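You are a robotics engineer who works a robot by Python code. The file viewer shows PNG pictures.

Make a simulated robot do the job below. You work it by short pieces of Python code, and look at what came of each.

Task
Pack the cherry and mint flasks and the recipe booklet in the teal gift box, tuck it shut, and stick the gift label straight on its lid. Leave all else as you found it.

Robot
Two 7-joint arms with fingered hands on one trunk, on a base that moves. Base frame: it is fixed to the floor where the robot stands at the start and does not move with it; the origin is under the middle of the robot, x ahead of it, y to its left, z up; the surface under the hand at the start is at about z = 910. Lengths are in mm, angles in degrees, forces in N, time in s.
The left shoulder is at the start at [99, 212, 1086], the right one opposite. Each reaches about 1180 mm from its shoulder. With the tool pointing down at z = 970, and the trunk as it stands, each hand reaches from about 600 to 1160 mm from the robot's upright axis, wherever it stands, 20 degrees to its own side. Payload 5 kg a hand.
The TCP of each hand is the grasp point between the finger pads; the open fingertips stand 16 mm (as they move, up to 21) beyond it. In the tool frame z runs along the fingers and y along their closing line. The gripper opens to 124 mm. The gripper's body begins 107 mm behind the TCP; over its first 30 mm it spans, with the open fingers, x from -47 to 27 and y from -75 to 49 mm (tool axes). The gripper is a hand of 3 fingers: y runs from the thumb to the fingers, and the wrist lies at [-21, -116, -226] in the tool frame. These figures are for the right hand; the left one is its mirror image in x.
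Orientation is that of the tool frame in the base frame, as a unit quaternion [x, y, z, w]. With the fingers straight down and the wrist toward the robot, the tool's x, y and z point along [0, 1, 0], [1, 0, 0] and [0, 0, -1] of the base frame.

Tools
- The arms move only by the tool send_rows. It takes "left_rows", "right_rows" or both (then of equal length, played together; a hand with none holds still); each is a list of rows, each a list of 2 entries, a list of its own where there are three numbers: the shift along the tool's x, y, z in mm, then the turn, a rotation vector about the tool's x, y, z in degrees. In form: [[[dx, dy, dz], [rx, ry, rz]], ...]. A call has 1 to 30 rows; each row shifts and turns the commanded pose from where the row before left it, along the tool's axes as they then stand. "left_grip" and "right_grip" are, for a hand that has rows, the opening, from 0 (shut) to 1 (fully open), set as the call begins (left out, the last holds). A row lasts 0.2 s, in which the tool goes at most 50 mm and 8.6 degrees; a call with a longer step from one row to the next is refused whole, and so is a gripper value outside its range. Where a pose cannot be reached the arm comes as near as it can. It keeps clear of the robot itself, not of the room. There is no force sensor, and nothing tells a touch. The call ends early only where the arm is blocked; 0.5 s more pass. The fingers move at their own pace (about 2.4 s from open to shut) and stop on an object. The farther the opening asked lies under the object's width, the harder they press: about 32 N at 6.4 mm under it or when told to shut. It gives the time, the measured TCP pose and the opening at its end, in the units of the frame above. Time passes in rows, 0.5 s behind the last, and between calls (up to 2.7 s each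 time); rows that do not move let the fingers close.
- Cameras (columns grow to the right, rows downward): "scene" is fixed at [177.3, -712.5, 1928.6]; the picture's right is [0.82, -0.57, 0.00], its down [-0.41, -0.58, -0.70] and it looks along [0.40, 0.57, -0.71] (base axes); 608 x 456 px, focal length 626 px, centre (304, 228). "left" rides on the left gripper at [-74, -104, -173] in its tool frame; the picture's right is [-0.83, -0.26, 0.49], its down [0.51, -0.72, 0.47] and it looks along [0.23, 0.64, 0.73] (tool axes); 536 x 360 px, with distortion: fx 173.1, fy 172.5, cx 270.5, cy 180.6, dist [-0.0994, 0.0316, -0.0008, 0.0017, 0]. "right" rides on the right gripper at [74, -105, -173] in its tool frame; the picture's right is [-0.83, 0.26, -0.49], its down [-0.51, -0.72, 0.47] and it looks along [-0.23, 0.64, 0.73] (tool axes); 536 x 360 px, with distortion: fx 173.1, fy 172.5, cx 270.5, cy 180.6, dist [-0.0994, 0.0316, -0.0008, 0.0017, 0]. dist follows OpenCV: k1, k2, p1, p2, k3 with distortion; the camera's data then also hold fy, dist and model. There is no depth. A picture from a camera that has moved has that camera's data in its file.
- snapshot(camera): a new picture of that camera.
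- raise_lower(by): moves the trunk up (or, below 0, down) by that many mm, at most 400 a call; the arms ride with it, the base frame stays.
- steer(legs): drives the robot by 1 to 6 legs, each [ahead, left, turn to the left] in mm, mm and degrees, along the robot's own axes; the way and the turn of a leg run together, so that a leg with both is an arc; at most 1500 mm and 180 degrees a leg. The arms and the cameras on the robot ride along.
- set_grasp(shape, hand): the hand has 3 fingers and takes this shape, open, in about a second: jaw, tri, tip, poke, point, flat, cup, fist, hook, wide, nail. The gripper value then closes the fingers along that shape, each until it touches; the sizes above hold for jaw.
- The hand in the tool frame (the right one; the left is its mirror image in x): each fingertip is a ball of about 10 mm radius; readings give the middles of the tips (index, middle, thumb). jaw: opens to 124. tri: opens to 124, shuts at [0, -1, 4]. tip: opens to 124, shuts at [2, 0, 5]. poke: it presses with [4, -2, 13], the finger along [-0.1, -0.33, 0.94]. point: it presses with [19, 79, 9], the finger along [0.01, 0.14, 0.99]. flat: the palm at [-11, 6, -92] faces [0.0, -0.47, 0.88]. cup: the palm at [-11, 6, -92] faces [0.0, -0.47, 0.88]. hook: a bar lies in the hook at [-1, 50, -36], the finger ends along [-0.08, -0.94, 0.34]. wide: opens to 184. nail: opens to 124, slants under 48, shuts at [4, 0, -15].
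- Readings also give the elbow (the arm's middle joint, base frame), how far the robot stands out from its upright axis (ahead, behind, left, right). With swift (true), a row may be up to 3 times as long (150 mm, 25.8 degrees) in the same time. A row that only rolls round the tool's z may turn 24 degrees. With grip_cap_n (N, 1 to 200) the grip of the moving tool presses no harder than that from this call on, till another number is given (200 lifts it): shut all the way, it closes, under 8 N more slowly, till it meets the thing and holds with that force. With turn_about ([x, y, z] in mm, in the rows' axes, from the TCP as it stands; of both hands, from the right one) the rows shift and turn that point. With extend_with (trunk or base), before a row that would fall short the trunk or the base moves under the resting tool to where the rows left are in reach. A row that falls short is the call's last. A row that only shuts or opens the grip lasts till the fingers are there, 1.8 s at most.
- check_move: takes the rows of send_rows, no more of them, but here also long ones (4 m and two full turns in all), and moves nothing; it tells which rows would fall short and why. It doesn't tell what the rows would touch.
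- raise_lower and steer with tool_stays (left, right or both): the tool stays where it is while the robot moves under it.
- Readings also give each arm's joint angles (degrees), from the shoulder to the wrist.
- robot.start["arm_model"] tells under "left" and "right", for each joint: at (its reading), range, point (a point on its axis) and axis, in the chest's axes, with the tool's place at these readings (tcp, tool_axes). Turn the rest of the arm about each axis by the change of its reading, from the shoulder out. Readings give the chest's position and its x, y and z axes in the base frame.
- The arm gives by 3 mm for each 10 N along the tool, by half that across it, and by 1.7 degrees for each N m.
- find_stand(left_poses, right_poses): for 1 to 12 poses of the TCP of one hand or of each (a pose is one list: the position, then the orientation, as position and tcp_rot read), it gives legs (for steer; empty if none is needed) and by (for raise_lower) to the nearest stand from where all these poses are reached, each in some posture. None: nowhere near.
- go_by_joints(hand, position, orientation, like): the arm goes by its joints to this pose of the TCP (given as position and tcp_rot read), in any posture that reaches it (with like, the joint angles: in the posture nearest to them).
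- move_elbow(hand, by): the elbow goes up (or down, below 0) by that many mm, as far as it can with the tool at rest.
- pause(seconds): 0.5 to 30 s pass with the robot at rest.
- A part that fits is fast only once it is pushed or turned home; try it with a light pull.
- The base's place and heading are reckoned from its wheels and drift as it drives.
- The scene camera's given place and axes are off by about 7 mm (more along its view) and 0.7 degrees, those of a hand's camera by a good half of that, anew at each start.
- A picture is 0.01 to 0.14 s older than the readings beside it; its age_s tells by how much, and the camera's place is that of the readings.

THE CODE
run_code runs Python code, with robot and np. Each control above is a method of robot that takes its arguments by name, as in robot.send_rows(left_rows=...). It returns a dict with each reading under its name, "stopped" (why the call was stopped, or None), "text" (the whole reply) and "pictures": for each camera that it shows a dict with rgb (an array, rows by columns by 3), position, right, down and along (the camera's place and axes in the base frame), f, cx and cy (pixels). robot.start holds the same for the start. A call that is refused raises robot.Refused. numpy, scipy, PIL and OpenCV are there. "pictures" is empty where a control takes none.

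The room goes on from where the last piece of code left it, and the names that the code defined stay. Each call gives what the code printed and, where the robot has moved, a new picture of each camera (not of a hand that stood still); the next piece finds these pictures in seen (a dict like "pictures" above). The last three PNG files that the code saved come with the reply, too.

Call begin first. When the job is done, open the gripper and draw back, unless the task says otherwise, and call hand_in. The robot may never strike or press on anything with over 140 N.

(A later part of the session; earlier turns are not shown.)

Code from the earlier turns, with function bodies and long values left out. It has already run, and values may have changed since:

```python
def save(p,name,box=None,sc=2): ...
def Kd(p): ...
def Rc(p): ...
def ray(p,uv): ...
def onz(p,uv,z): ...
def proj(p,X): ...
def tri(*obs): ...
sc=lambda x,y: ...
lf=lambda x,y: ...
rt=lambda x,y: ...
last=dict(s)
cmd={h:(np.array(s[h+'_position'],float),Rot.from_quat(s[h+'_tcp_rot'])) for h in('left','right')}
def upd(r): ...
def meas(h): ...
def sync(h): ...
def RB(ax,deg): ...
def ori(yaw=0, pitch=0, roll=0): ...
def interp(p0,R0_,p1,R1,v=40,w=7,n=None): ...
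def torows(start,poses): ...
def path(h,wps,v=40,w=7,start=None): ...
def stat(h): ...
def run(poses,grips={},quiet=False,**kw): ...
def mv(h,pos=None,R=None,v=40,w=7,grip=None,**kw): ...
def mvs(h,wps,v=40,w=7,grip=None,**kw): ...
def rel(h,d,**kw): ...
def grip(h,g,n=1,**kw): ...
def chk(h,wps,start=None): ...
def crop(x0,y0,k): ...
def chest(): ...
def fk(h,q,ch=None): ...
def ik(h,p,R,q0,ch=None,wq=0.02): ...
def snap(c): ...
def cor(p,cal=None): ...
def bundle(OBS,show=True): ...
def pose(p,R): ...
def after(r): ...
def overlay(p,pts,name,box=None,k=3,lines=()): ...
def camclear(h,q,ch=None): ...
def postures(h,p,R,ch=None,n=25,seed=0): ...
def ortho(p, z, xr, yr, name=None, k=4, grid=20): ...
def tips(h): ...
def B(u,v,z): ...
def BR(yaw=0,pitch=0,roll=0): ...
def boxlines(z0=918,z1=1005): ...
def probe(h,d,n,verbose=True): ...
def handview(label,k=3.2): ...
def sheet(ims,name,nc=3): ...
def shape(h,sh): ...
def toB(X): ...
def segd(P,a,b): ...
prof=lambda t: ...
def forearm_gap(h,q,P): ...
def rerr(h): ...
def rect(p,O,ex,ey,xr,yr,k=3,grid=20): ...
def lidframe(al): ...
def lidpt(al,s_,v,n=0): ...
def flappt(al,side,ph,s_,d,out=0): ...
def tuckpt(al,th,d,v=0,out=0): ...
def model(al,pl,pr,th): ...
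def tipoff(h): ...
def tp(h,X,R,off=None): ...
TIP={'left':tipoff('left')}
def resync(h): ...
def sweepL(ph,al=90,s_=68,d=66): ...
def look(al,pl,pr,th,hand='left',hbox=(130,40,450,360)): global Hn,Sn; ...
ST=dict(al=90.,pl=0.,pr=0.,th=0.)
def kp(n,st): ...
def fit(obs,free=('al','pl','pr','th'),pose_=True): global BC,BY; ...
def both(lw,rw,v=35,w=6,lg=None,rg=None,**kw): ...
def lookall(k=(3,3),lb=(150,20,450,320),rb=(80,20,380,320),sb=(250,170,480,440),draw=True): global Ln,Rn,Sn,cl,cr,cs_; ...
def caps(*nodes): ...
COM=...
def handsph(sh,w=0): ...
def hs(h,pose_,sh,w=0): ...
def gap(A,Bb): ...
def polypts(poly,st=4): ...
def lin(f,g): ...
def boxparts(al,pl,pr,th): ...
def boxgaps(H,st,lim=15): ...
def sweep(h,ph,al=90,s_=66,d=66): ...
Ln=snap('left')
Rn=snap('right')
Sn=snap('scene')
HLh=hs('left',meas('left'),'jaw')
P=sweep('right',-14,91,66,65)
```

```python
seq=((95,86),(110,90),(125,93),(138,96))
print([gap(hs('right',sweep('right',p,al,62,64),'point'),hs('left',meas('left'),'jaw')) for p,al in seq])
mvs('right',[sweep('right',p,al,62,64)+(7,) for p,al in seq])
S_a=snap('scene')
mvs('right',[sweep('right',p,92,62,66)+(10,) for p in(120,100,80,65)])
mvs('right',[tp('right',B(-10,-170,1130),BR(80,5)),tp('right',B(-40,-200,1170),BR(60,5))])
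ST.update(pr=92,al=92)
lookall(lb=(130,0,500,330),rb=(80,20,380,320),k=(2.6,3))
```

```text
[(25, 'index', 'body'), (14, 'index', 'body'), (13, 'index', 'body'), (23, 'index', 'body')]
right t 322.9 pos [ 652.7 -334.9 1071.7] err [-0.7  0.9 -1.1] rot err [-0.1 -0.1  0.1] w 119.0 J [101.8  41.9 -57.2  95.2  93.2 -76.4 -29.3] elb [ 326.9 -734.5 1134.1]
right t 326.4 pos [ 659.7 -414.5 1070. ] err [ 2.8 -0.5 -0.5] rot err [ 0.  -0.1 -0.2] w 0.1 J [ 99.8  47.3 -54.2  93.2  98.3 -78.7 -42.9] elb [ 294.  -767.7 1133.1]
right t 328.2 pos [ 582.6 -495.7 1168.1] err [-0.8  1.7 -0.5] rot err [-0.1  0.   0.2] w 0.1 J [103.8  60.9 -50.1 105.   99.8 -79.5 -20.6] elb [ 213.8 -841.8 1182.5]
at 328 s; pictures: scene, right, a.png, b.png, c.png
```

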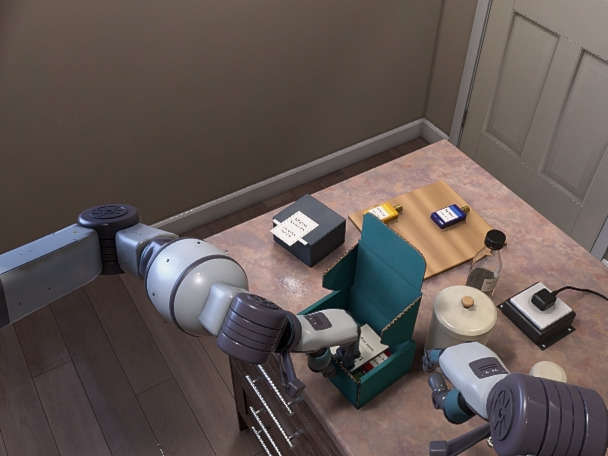

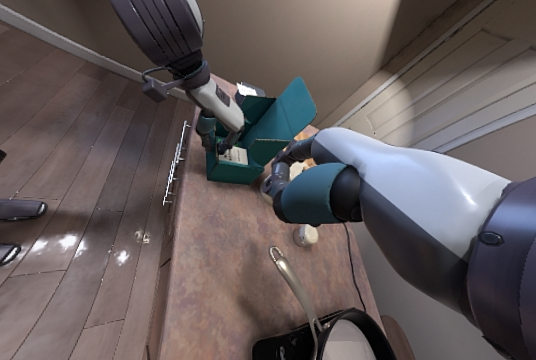

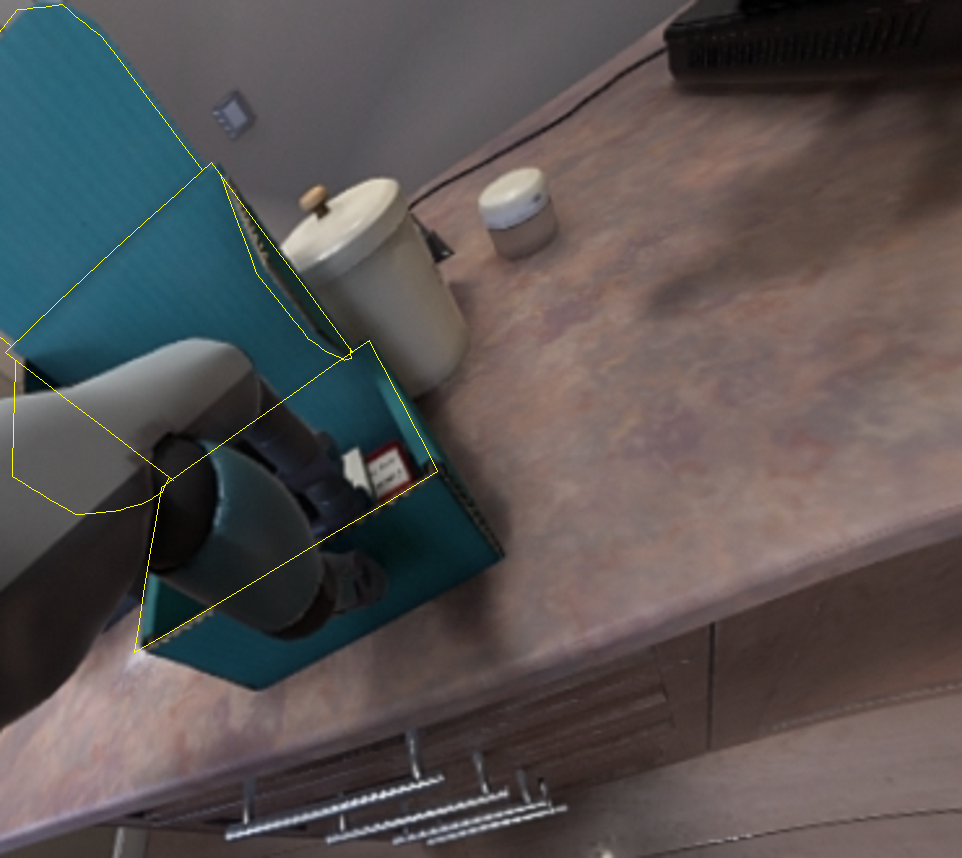

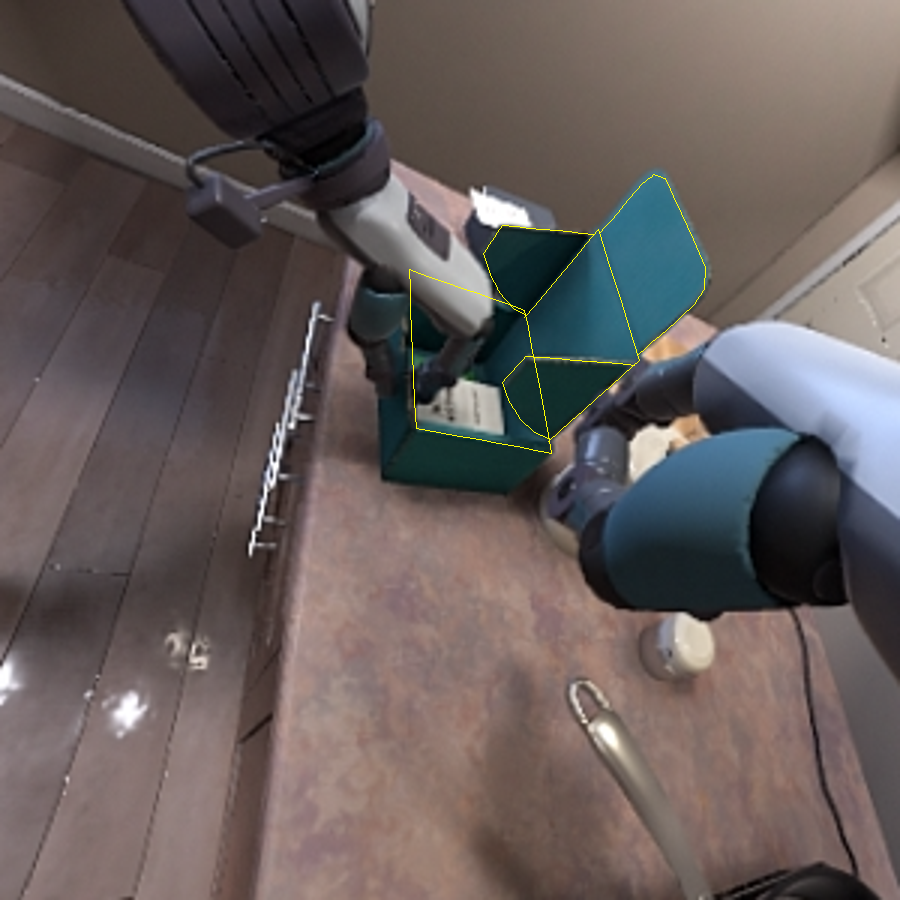

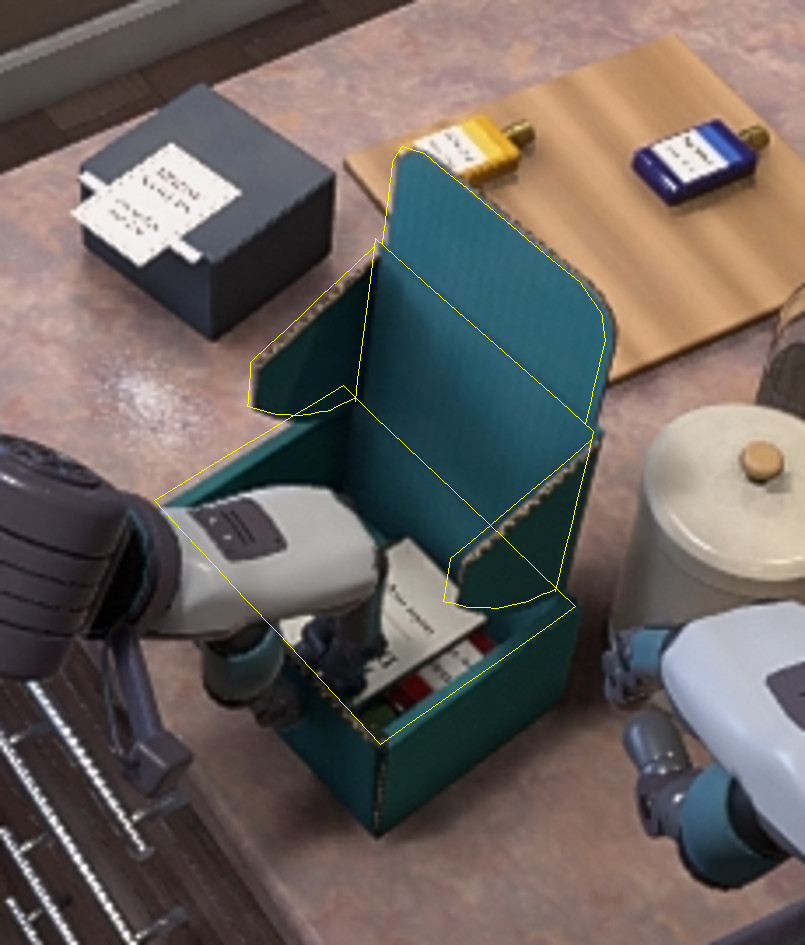

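```python
rel('left',[0,0,4.5],v=2)
grip('left',36/124,n=4)
mv('left',cmd['left'][0]+[0,0,70],v=15)
mvs('left',[(B(-110,60,1110),BR(-10,15)),(B(-100,110,1120),BR(-25,15))])
mvs('right',[tp('right',B(-70,-110,1150),BR(30,15))])
lookall(lb=(240,40,480,280),rb=(60,40,300,280),k=(4,4),draw=False)
```

```text
left t 329.2 pos [ 574.  -252.8  979.4] err [-0.2  1.1 -2.1] rot err [-0.  -0.3 -0.3] w 0.2 J [  93.4   28.4  -67.9  120.7   29.3 -100.6   74. ] elb [ 357.2  184.6 1053.8]
left t 331.4 pos [ 574.3 -252.7  979.8] err [ 0.1  1.2 -1.7] rot err [ 0.1 -0.3 -0.2] w 37.3 J [  93.5   28.3  -67.9  120.7   29.2 -100.6   74. ] elb [ 359.9  186.3 1053. ]
left t 332.8 pos [ 573.2 -253.  1050. ] err [-1.   0.9 -1.5] rot err [ 0.1 -0.3 -0.3] w 37.3 J [  98.2   26.7  -63.7  120.8   34.9 -105.5   72.4] elb [ 379.8  169.7 1085.2]
left t 335.2 pos [ 531.8 -112.2 1117.1] err [ 0.6  0.7 -2.9] rot err [ 0.2 -0.2 -0.1] w 37.3 J [ 97.4  51.2 -53.1 133.7  50.9 -85.4  46.2] elb [ 265.6  341.1 1132.1]
right t 337.3 pos [ 516.1 -387.6 1134.3] err [ 0.3  0.6 -1.2] rot err [-0.2 -0.2 -0.1] w 0.1 J [101.8  62.2 -54.9 133.8  63.4 -73.3  34.9] elb [ 204.9 -844.  1171.3]
at 337 s; pictures: scene, right, left, a.png, b.png, c.png
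```

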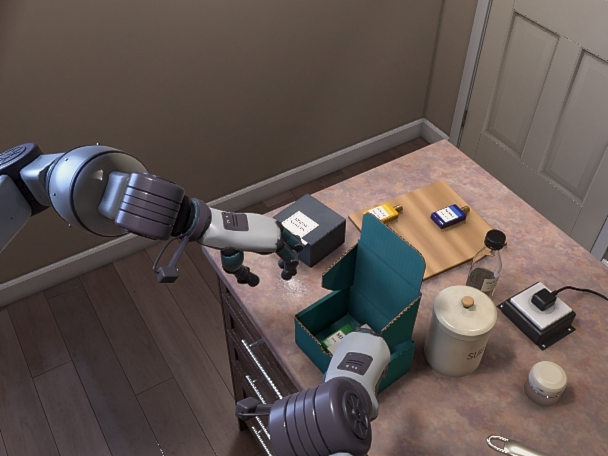

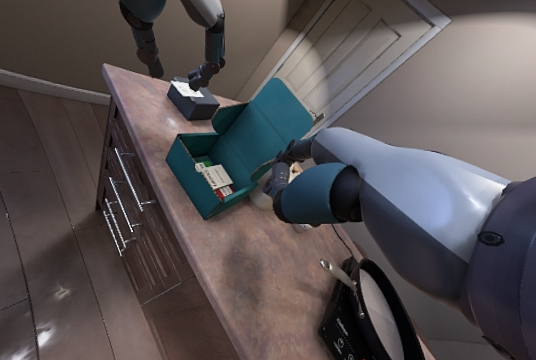

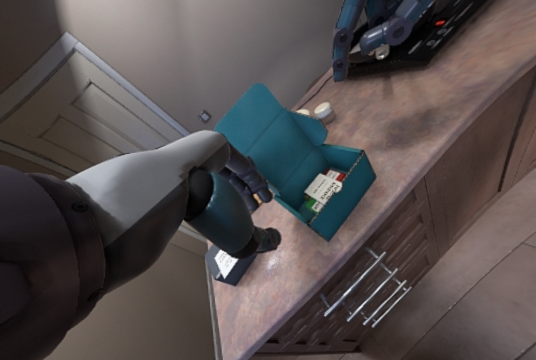

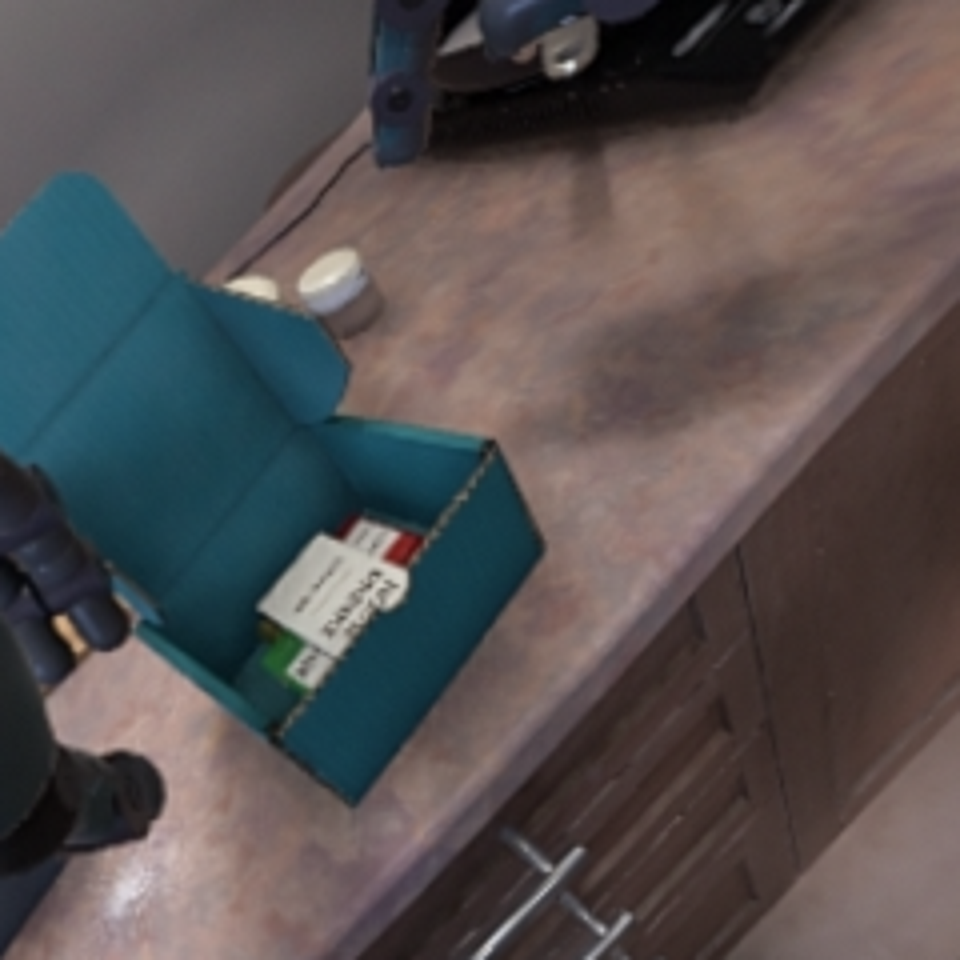

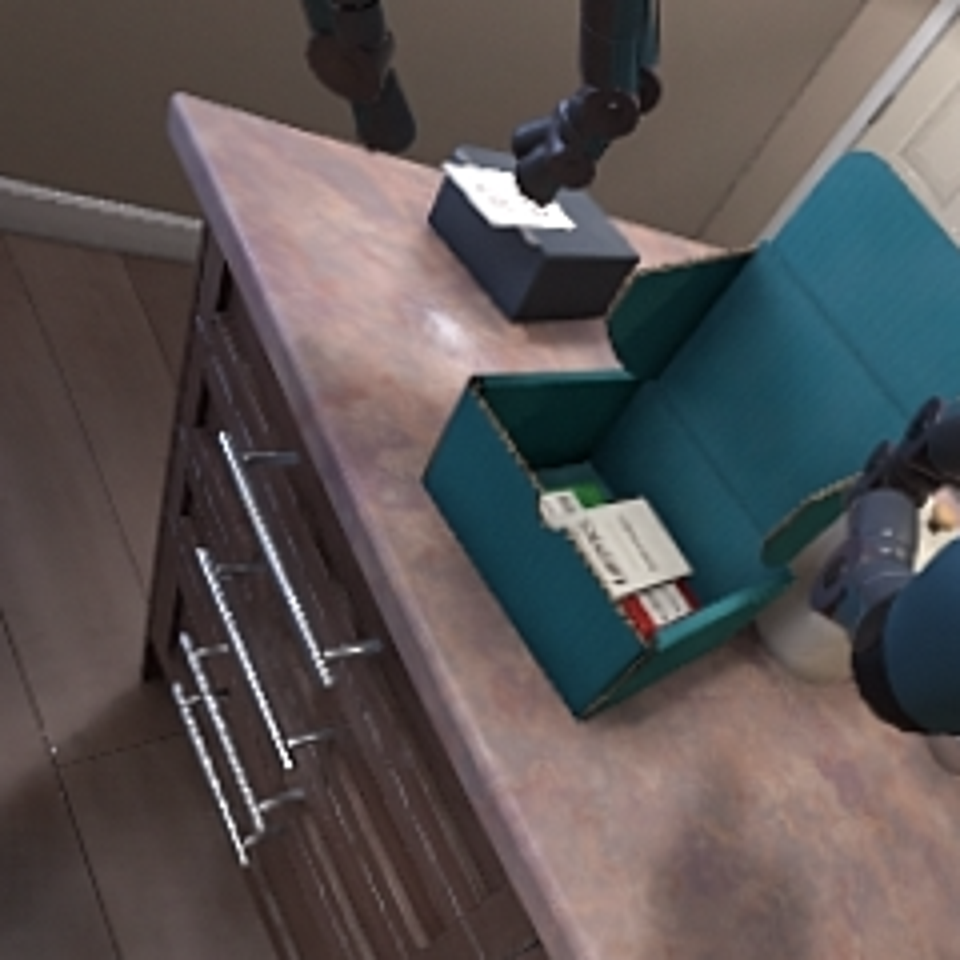

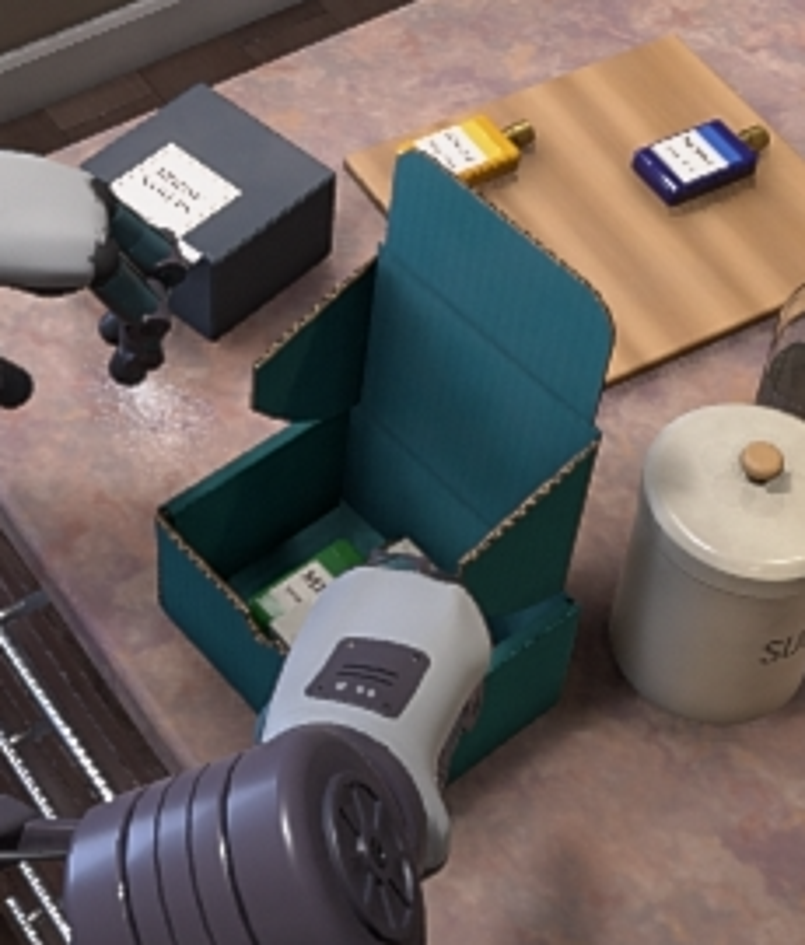

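```python
O3={'FLt':[(Sn,cs_(156,511)),(Ln,cl(270,742)),(Rn,cr(471,377))],'FLb':[(Sn,cs_(159,600)),(Ln,cl(354,807)),(Rn,cr(422,481))],
'FRt':[(Ln,cl(494,439)),(Rn,cr(655,648))],'FRb':[(Ln,cl(545,548)),(Rn,cr(581,718))],'RRt':[(Sn,cs_(580,606)),(Rn,cr(794,577))],
'fL1':[(Sn,cs_(255,367)),(Rn,cr(637,272))],'fL2':[(Sn,cs_(254,408)),(Rn,cr(609,318))],'fR1':[(Sn,cs_(461,562)),(Ln,cl(318,316)),(Rn,cr(802,504))],'fR2':[(Ln,cl(350,368)),(Rn,cr(767,541))],
'lidL':[(Sn,cs_(381,245)),(Rn,cr(760,241))],'lidR':[(Sn,cs_(600,431)),(Ln,cl(182,270))]}
fit([(p,n,uv) for n,v in O3.items() for p,uv in v],('al','pl','pr'))
for n,v in O3.items():
    X,e=tri(*[(cor(p),uv) for p,uv in v]);print(n,toB(X),e)
mv('left',B(-60,200,1120),BR(-25,15))
shape('left','wide');print(last['left_fingertips'],last['left_grip_width'])
grip('left',155/184,n=4);print(last['left_fingertips'])
grip('left',128/184,n=4);print(last['left_fingertips'])
S=snap('scene');save(S,'a.png',(130,100,380,330),4)
grip('left',160/184,n=4);print(last['left_fingertips'])
```

```text
box [ 636.  -218.9    0. ] 3.2 {'al': np.float64(91.6), 'pl': np.float64(93.6), 'pr': np.float64(91.7), 'th': 0.0} res [2.5 1.4 1.6 0.9 0.7 1.1 0.6 1.8 0.9 1.6 1.2 1.5 1.5 1.7 1.9 1.2 2.3 0.4 1.4 0.9 0.2 3.3 1.4 1.9 1.3]
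FLt [ -65.8   88.7 1003.3] [2.5, 0.5, 2.1]
FLb [-64.3  88.7 915.9] [2.1, 0.8, 2.3]
FRt [ -66.2  -86.9 1006.7] [1.1, 1.1]
FRb [-65.3 -86.1 918.8] [0.3, 0.3]
RRt [ 69.2 -86.7 998.4] [2.3, 2.3]
fL1 [ -15.9   73.1 1095.5] [3.0, 3.0]
fL2 [ -15.3   73.  1063.5] [2.7, 2.7]
fR1 [ -14.1  -75.4 1092.8] [1.8, 1.3, 2.7]
fR2 [ -15.5  -74.6 1062. ] [0.0, 0.0]
lidL [  68.8   78.2 1124.8] [3.6, 3.6]
lidR [  69.8  -77.9 1125.9] [0.5, 0.5]
left t 339.0 pos [ 566.4  -20.9 1119.4] err [ 1.4  1.6 -0.6] rot err [ 0.2 -0.1 -0.1] w 37.3 J [ 95.2  61.2 -50.2 128.8  56.5 -75.7  37.4] elb [ 202.5  394.8 1144.7]
[[-8.9, 97.8, -16.6], [15.5, 96.4, -14.0], [1.1, -101.1, -18.5]] 176.6
left t 341.9 pos [ 566.4  -20.9 1119.3] err [ 1.4  1.6 -0.7] rot err [ 0.2 -0.1 -0.1] w 154.2 J [ 95.2  61.2 -50.2 128.8  56.5 -75.7  37.4] elb [ 202.5  394.8 1144.7]
[[-9.1, 85.7, -6.1], [15.3, 87.5, -5.1], [-0.8, -88.8, -6.9]]
left t 343.5 pos [ 566.4  -20.8 1119.3] err [ 1.4  1.7 -0.7] rot err [ 0.2 -0.1 -0.1] w 125.9 J [ 95.2  61.2 -50.2 128.8  56.5 -75.7  37.4] elb [ 202.5  394.8 1144.7]
[[-8.1, 70.3, 4.0], [14.9, 74.6, 3.6], [-0.2, -74.1, 0.8]]
left t 345.1 pos [ 566.4  -20.8 1119.3] err [ 1.4  1.7 -0.7] rot err [ 0.2 -0.1 -0.1] w 159.2 J [ 95.2  61.2 -50.2 128.8  56.5 -75.7  37.4] elb [ 202.5  394.8 1144.7]
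[[-8.1, 89.3, -7.0], [16.0, 90.3, -7.0], [0.9, -91.1, -8.8]]
at 345 s; pictures: scene, left, a.png
```

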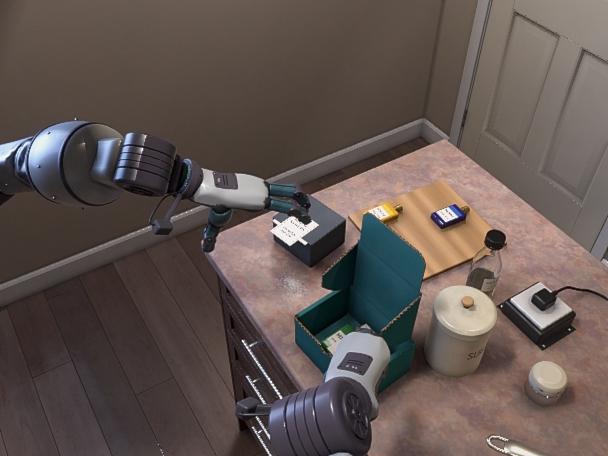

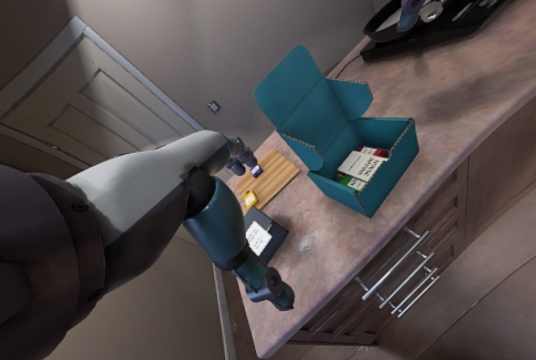

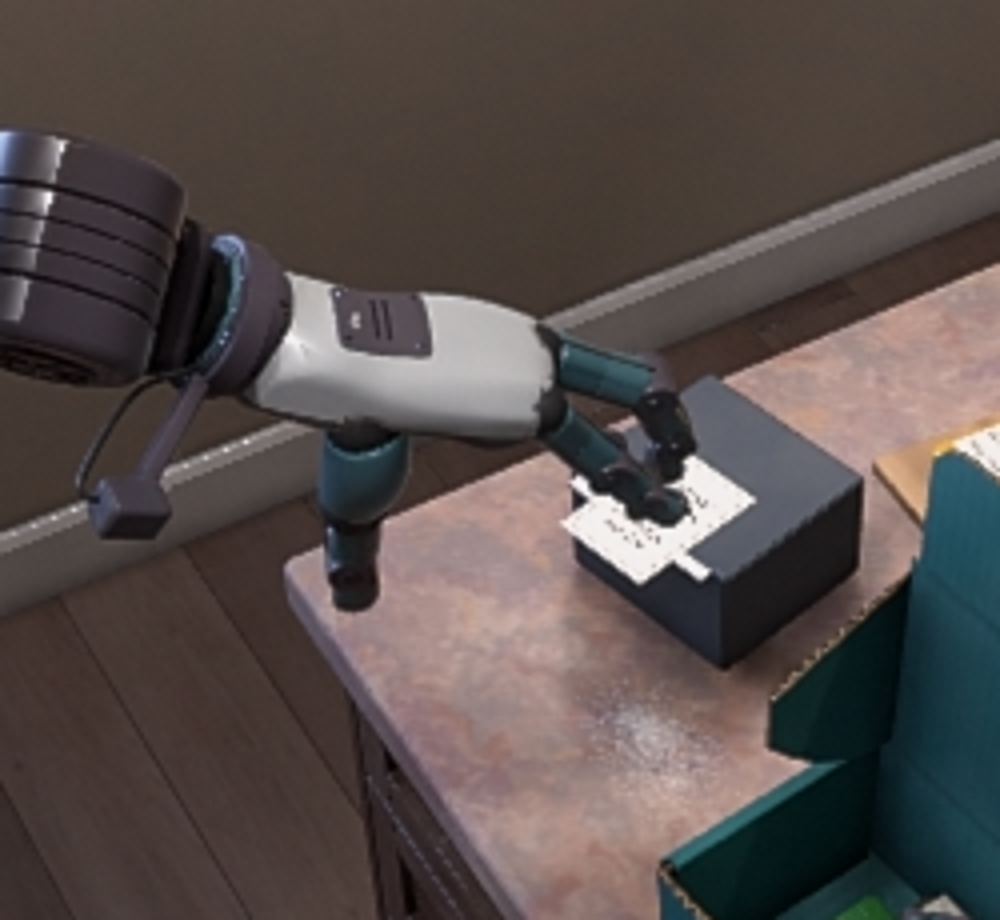

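```python
_hs0=handsph
def handsph(sh,w=0):
    if sh!='wide': return _hs0(sh,w)
    o=w/2;dz=-max(0,w-126)*0.33
    th=caps((-2,-32,-122,17),(0,-29-o*.6,-66+dz*.5,17),(0,-14-o*.97,-22+dz,13),(0,-10-o,1+dz,10))
    ix=caps((-9,44,-99,13),(-9,30+o*.7,-50+dz,13),(-9,17+o*.92,-17+dz,12),(-8,10+o,4+dz,10))
    md=caps((24,44,-99,13),(22,46+o*.7,-52+dz,13),(19,30+o*.88,-17+dz,12),(16,10+o,4+dz,10))
    parts=[COM,th,ix,md];lab=sum([[n]*len(p) for n,p in zip(('body','thumb','index','middle'),parts)],[])
    return np.array(sum(parts,[])),np.array(lab)
BLK=(np.array([[*(np.array([701,2])+a*np.array([.985,.174])+b*np.array([-.174,.985])),z,3] for a in np.linspace(-40,107,14) for b in np.linspace(0,115,10) for z in(985,950)]),np.array(['block']*280))
for roll in(-55,-45):
    P=(B(0.5,68,953),BR(0,0,roll));q,e,a=ik('left',*P,last['left_joint angles'])
    for w_ in(160,131):
        H=hs('left',P,'wide',w_);print(roll,w_,q,round(e,1),camclear('left',q),fk('left',q)[2][3],boxgaps(H,ST,25),gap(H,BLK),'low',(H[0][:,2]-H[0][:,3]).min())
RW=BR(0,0,-52)
chk('left',[(B(0.5,130,1030),RW),(B(0.5,68,953),RW)])
```

```text
-55 160 [ 64.   47.  -39.8 112.2  58.7 -43.1  68.1] 0.0 (-91, 62) [179.9 320.7 962. ] [(13, 'thumb', 'front'), (10, 'thumb', 'wallL')] (24, 'body', 'block') low 934.0347891618306
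-55 131 [ 64.   47.  -39.8 112.2  58.7 -43.1  68.1] 0.0 (-91, 62) [179.9 320.7 962. ] [(18, 'index', 'lid'), (20, 'index', 'flapL'), (-2, 'thumb', 'front'), (-5, 'thumb', 'wallL')] (24, 'body', 'block') low 928.5456626659511
-45 160 [ 69.5  46.8 -43.6 113.6  53.6 -52.4  70. ] 0.0 (-95, 55) [204.3 318.6 981.8] [(20, 'index', 'lid'), (21, 'index', 'flapL'), (10, 'thumb', 'front'), (8, 'thumb', 'wallL')] (38, 'body', 'block') low 936.7916024611822
-45 131 [ 69.5  46.8 -43.6 113.6  53.6 -52.4  70. ] 0.0 (-95, 55) [204.3 318.6 981.8] [(12, 'index', 'lid'), (14, 'index', 'flapL'), (-3, 'thumb', 'front'), (-6, 'thumb', 'wallL')] (38, 'body', 'block') low 930.0245905652268
every row is in reach
left fingertips at the last pose, as now bent (base frame): [[722.0, -143.0, 963.0], [722.0, -129.0, 944.0], [542.0, -146.0, 956.0]]
at 345 s; pictures: scene
```

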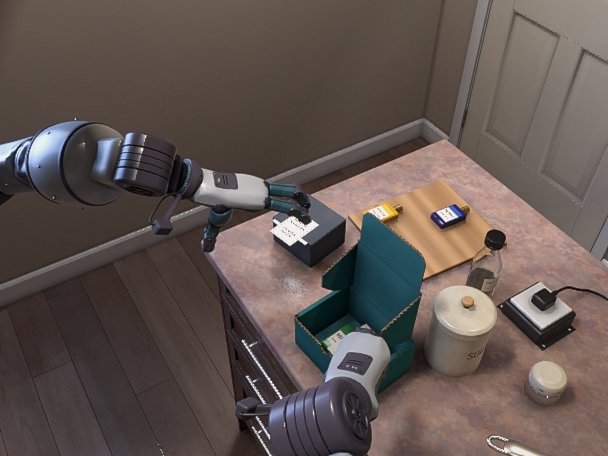

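```python
resync('left')
G=B(1,66,953);dz=RW.apply([0,0,1])
mvs('left',[(G-dz*110+[0,0,60],RW,25),(G-dz*70,None,15),(G,None,10)])
print([toB(t) for t in tips('left')])
lookall(lb=(120,40,460,340),rb=(100,40,340,280),k=(3,4))
```

```text
left t 350.3 pos [ 631.1 -152.9  951.1] err [-2.2  0.  -1.9] rot err [-0.  -0.   0.1] w 159.2 J [ 69.1  49.5 -46.2 112.8  56.6 -42.7  72.1] elb [192.  333.3 989.9]
[array([ 89.1,  67.1, 962.2]), array([ 89. ,  81.7, 942.8]), array([-91.2,  73.7, 955.9])]
at 350 s; pictures: scene, left, a.png, b.png, c.png
```

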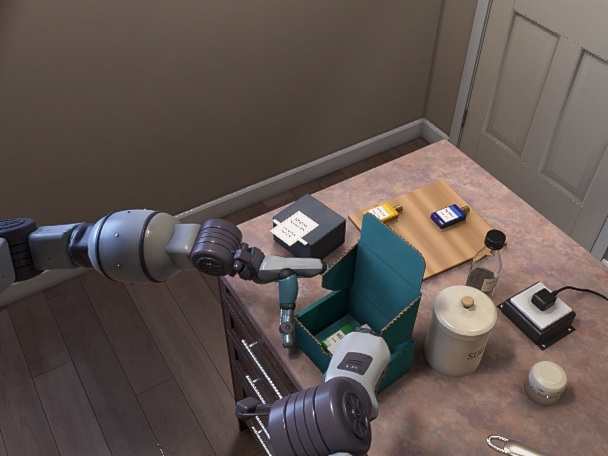

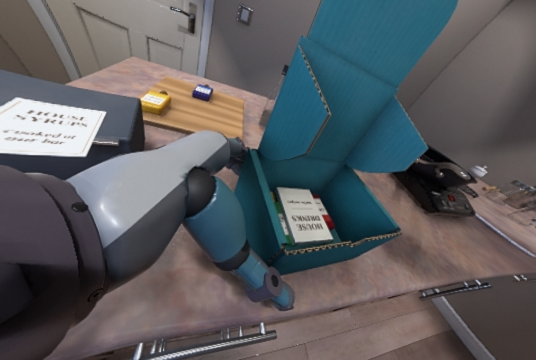

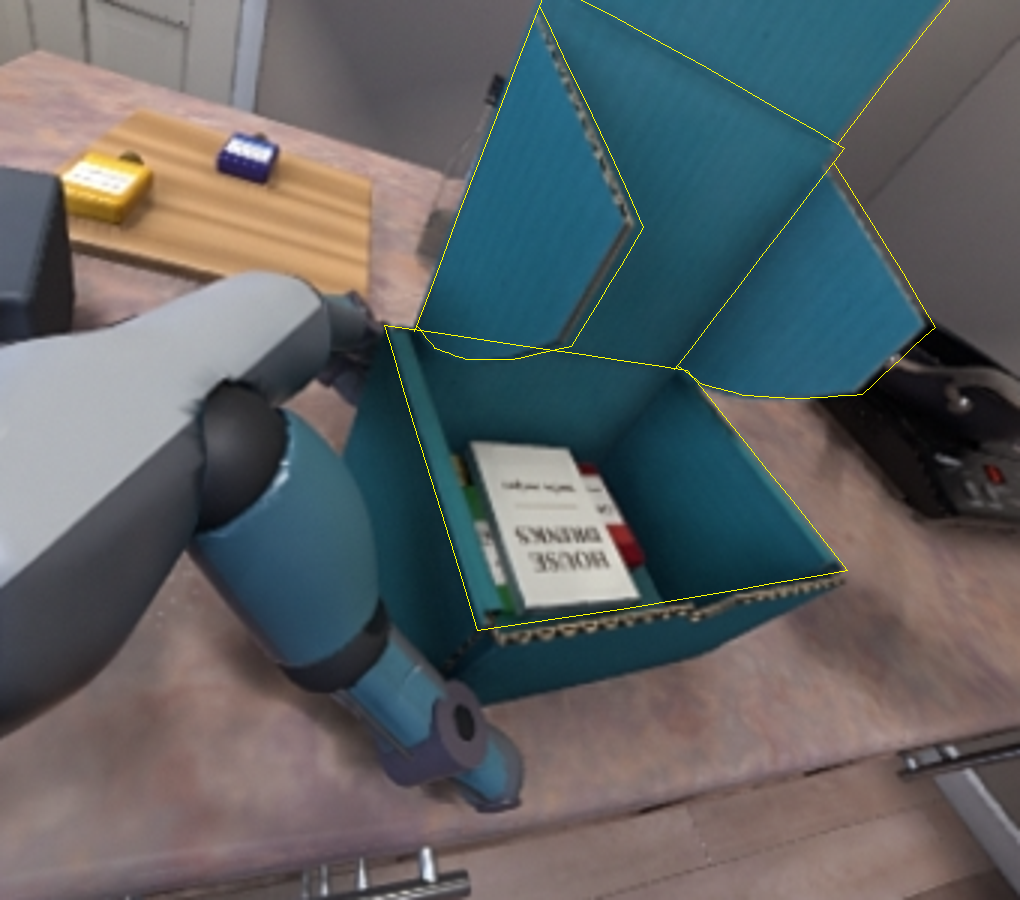

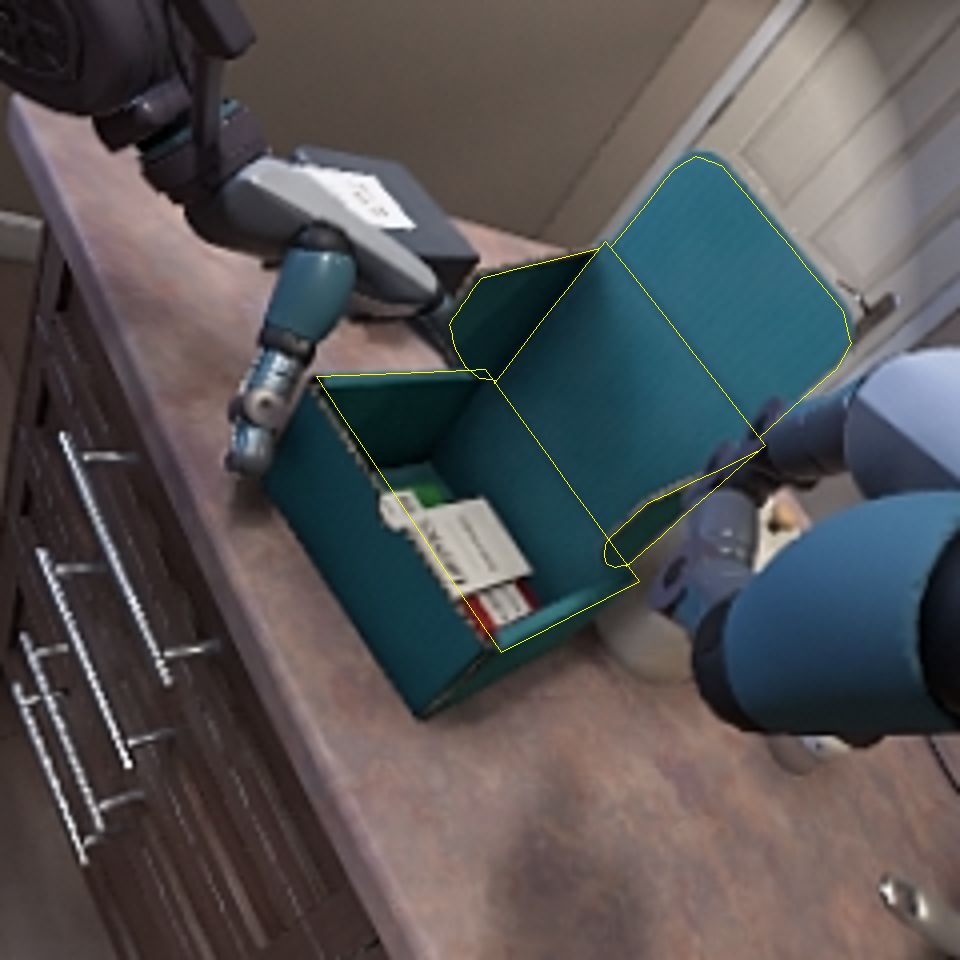

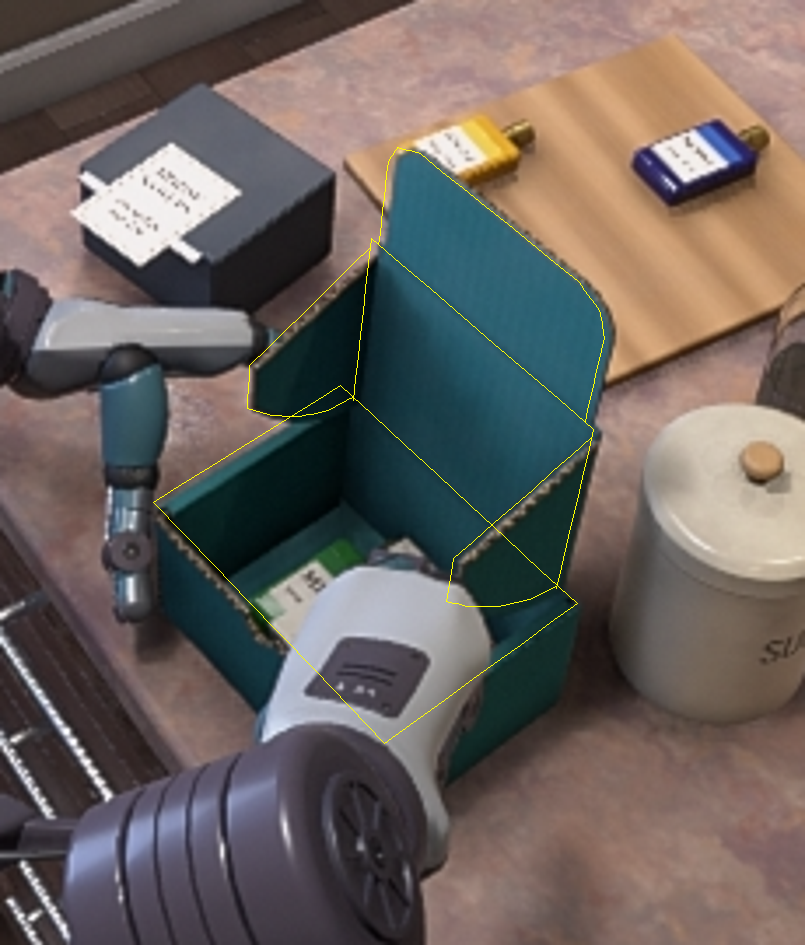

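```python
rel('left',[2,-2,2])
grip('left',110/184,n=6,grip_cap_n=18);print([toB(t) for t in tips('left')])
HLh=hs('left',meas('left'),'wide',128)
def tk(al,th,d,R,v=-35,out=13): return tp('right',B(*tuckpt(al,th,d,v,out)),R)
plan=[(92,0,55,BR(80,8,10)),(70,3,52,BR(80,8,10)),(45,5,48,BR(65,10,5)),(20,6,45,BR(45,15,0)),(3,10,45,BR(25,20,0)),(3,48,42,BR(25,25,0)),(8,78,40,BR(25,35,0)),(16,90,38,BR(25,35,0)),(30,104,36,BR(25,35,0)),(39,113,36,BR(25,35,0)),(26,108,36,BR(25,35,0))]
q=last['right_joint angles']
for al,th,d,R in plan:
    P=tk(al,th,d,R);q,e,a=ik('right',*P,q);H=hs('right',P,'point')
    print(al,th,q,round(e,1),camclear('right',q),gap(H,HLh),boxgaps(H,dict(al=al,pl=93,pr=93,th=th),12))
lookall(lb=(120,40,460,340),rb=(100,40,340,280),k=(3,4))
```

```text
left t 350.9 pos [ 633.2 -154.8  954.2] err [-2.1  0.1 -0.8] rot err [ 0.2 -0.   0.1] w 159.2 J [ 69.4  49.2 -46.2 112.7  56.6 -43.1  72.2] elb [192.  331.  990.6]
left t 352.6 pos [ 632.5 -154.4  954.5] err [-2.8  0.5 -0.5] rot err [ 0.1  0.  -0. ] w 134.2 J [ 69.5  49.2 -46.2 112.6  57.  -43.   72. ] elb [194.2 330.6 991.8]
[array([ 76.5,  60.1, 961.5]), array([ 70.6,  70.2, 939.6]), array([-76.1,  64. , 955.7])]
92 0 [103.7  30.9 -43.4  76.4  97.1 -85.3 -44.7] 0.0 (79, 75) (210, 'index', 'index') [(-3, 'index', 'tuck')]
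70 3 [ 98.9  37.  -41.8  90.7  98.3 -83.5 -37.5] 0.0 (70, 84) (198, 'index', 'body') [(1, 'index', 'tuck')]
45 5 [ 91.7  46.1 -40.9 113.3  86.1 -77.2 -13.2] 0.0 (32, 104) (166, 'index', 'body') [(2, 'index', 'tuck')]
20 6 [ 80.6  50.  -40.  133.3  59.5 -77.5  15.8] 0.0 (-14, 108) (134, 'index', 'thumb') [(2, 'index', 'tuck')]
3 10 [ 67.4  46.3 -41.9 143.5  29.3 -83.6  37.8] 0.0 (-46, 99) (103, 'index', 'thumb') [(2, 'index', 'tuck')]
3 48 [ 61.6  47.5 -44.1 143.   18.8 -76.1  37.7] 0.0 (-51, 97) (88, 'index', 'thumb') [(2, 'index', 'tuck')]
8 78 [ 55.6  48.  -45.2 141.8   4.1 -66.5  38.5] 0.0 (-57, 93) (85, 'index', 'thumb') [(2, 'index', 'tuck')]
16 90 [ 58.   47.6 -44.6 141.8   6.7 -68.   37.8] 0.0 (-56, 94) (92, 'index', 'thumb') [(2, 'index', 'tuck'), (6, 'index', 'front')]
30 104 [ 62.1  46.7 -43.6 141.4  11.1 -70.4  36.6] 0.0 (-52, 96) (109, 'index', 'thumb') [(2, 'index', 'tuck')]
39 113 [ 64.6  46.  -43.  140.4  13.6 -71.3  35.7] 0.0 (-51, 97) (121, 'index', 'thumb') [(2, 'index', 'tuck')]
26 108 [ 61.   46.8 -43.9 140.9   9.8 -69.2  36.8] 0.0 (-53, 95) (102, 'index', 'thumb') [(1, 'index', 'tuck'), (11, 'index', 'front')]
at 353 s; pictures: scene, left, a.png, b.png, c.png
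```

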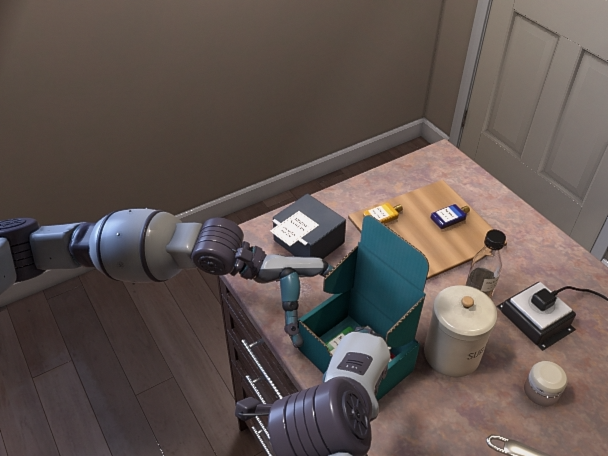

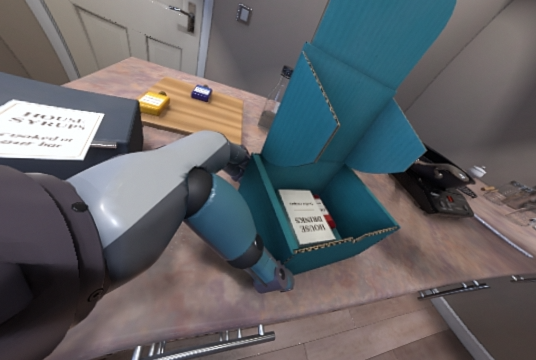

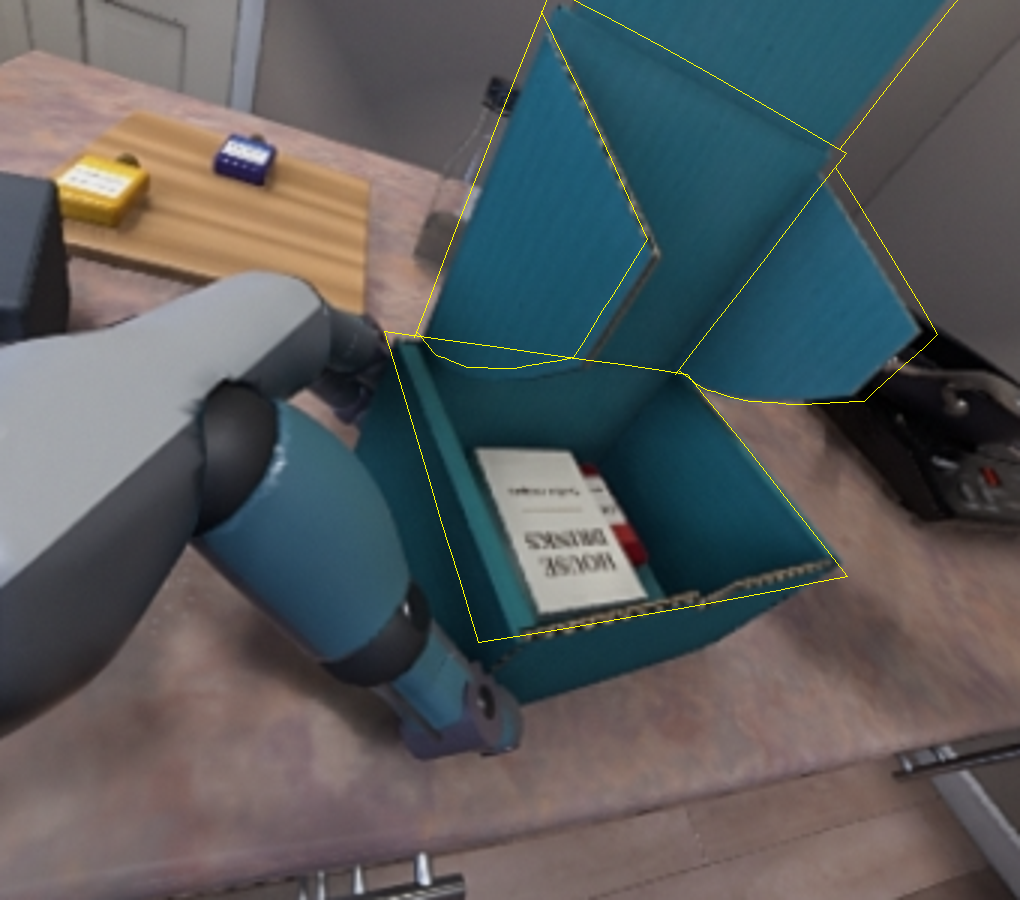

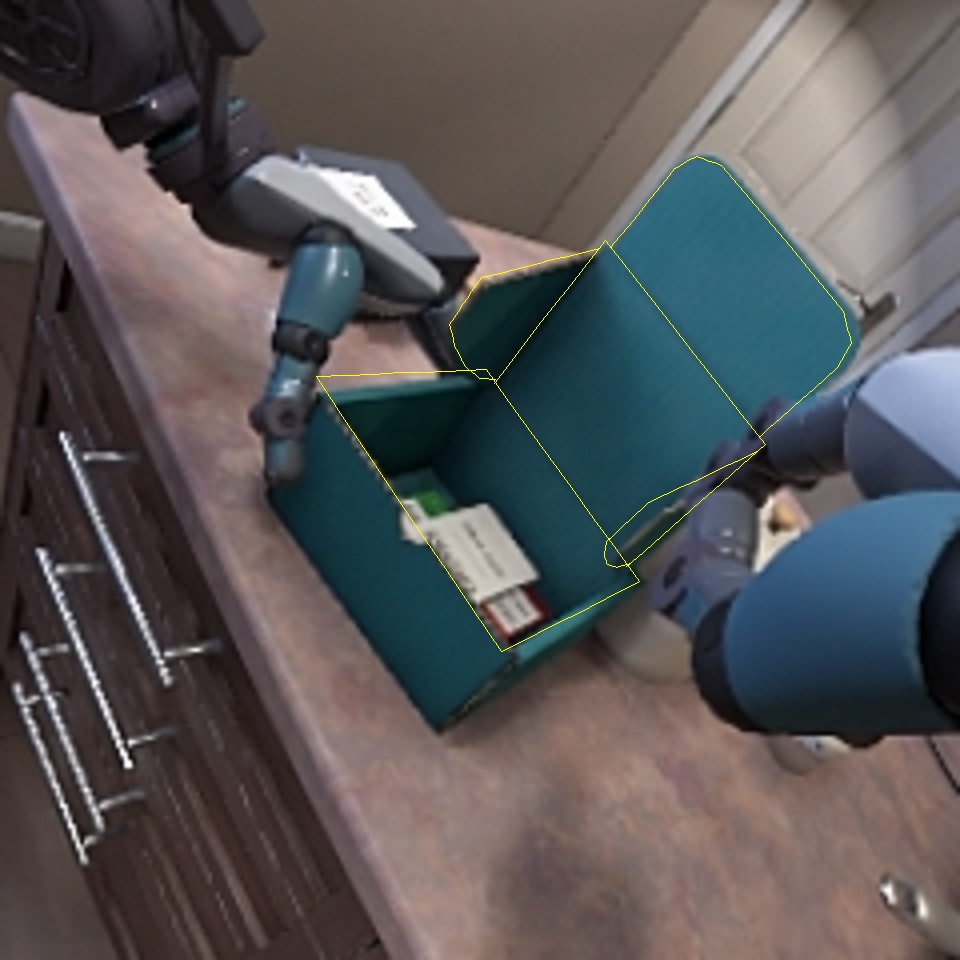

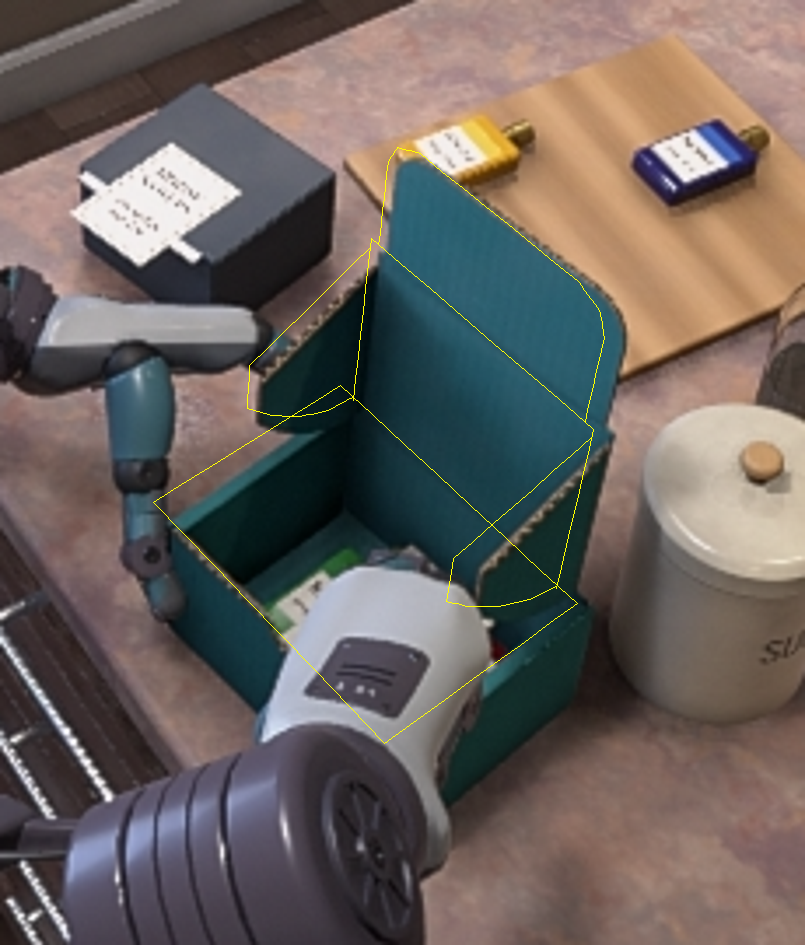

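```python
grip('left',110/184,n=3);print([toB(t) for t in tips('left')])
Ln=snap('left');Sn=snap('scene');Rn=snap('right')
overlay(Ln,{},'a.png',(220,0,460,290),4);overlay(Rn,{},'b.png',(140,60,340,240),5);overlay(Sn,{},'c.png',(280,200,450,410),5)
cl=crop(220,0,4);cr=crop(140,60,5);cs_=crop(280,200,5)
```

```text
left t 353.3 pos [ 632.5 -154.5  954.6] err [-2.8  0.4 -0.4] rot err [ 0.   0.2 -0. ] w 133.6 J [ 69.5  49.2 -46.2 112.6  57.  -43.   72.1] elb [197.4 331.3 993.6]
[array([ 76.5,  60. , 961.4]), array([ 70.5,  70.1, 939.4]), array([-76.1,  64.1, 955.7])]
at 353 s; pictures: scene, a.png, b.png, c.png
```

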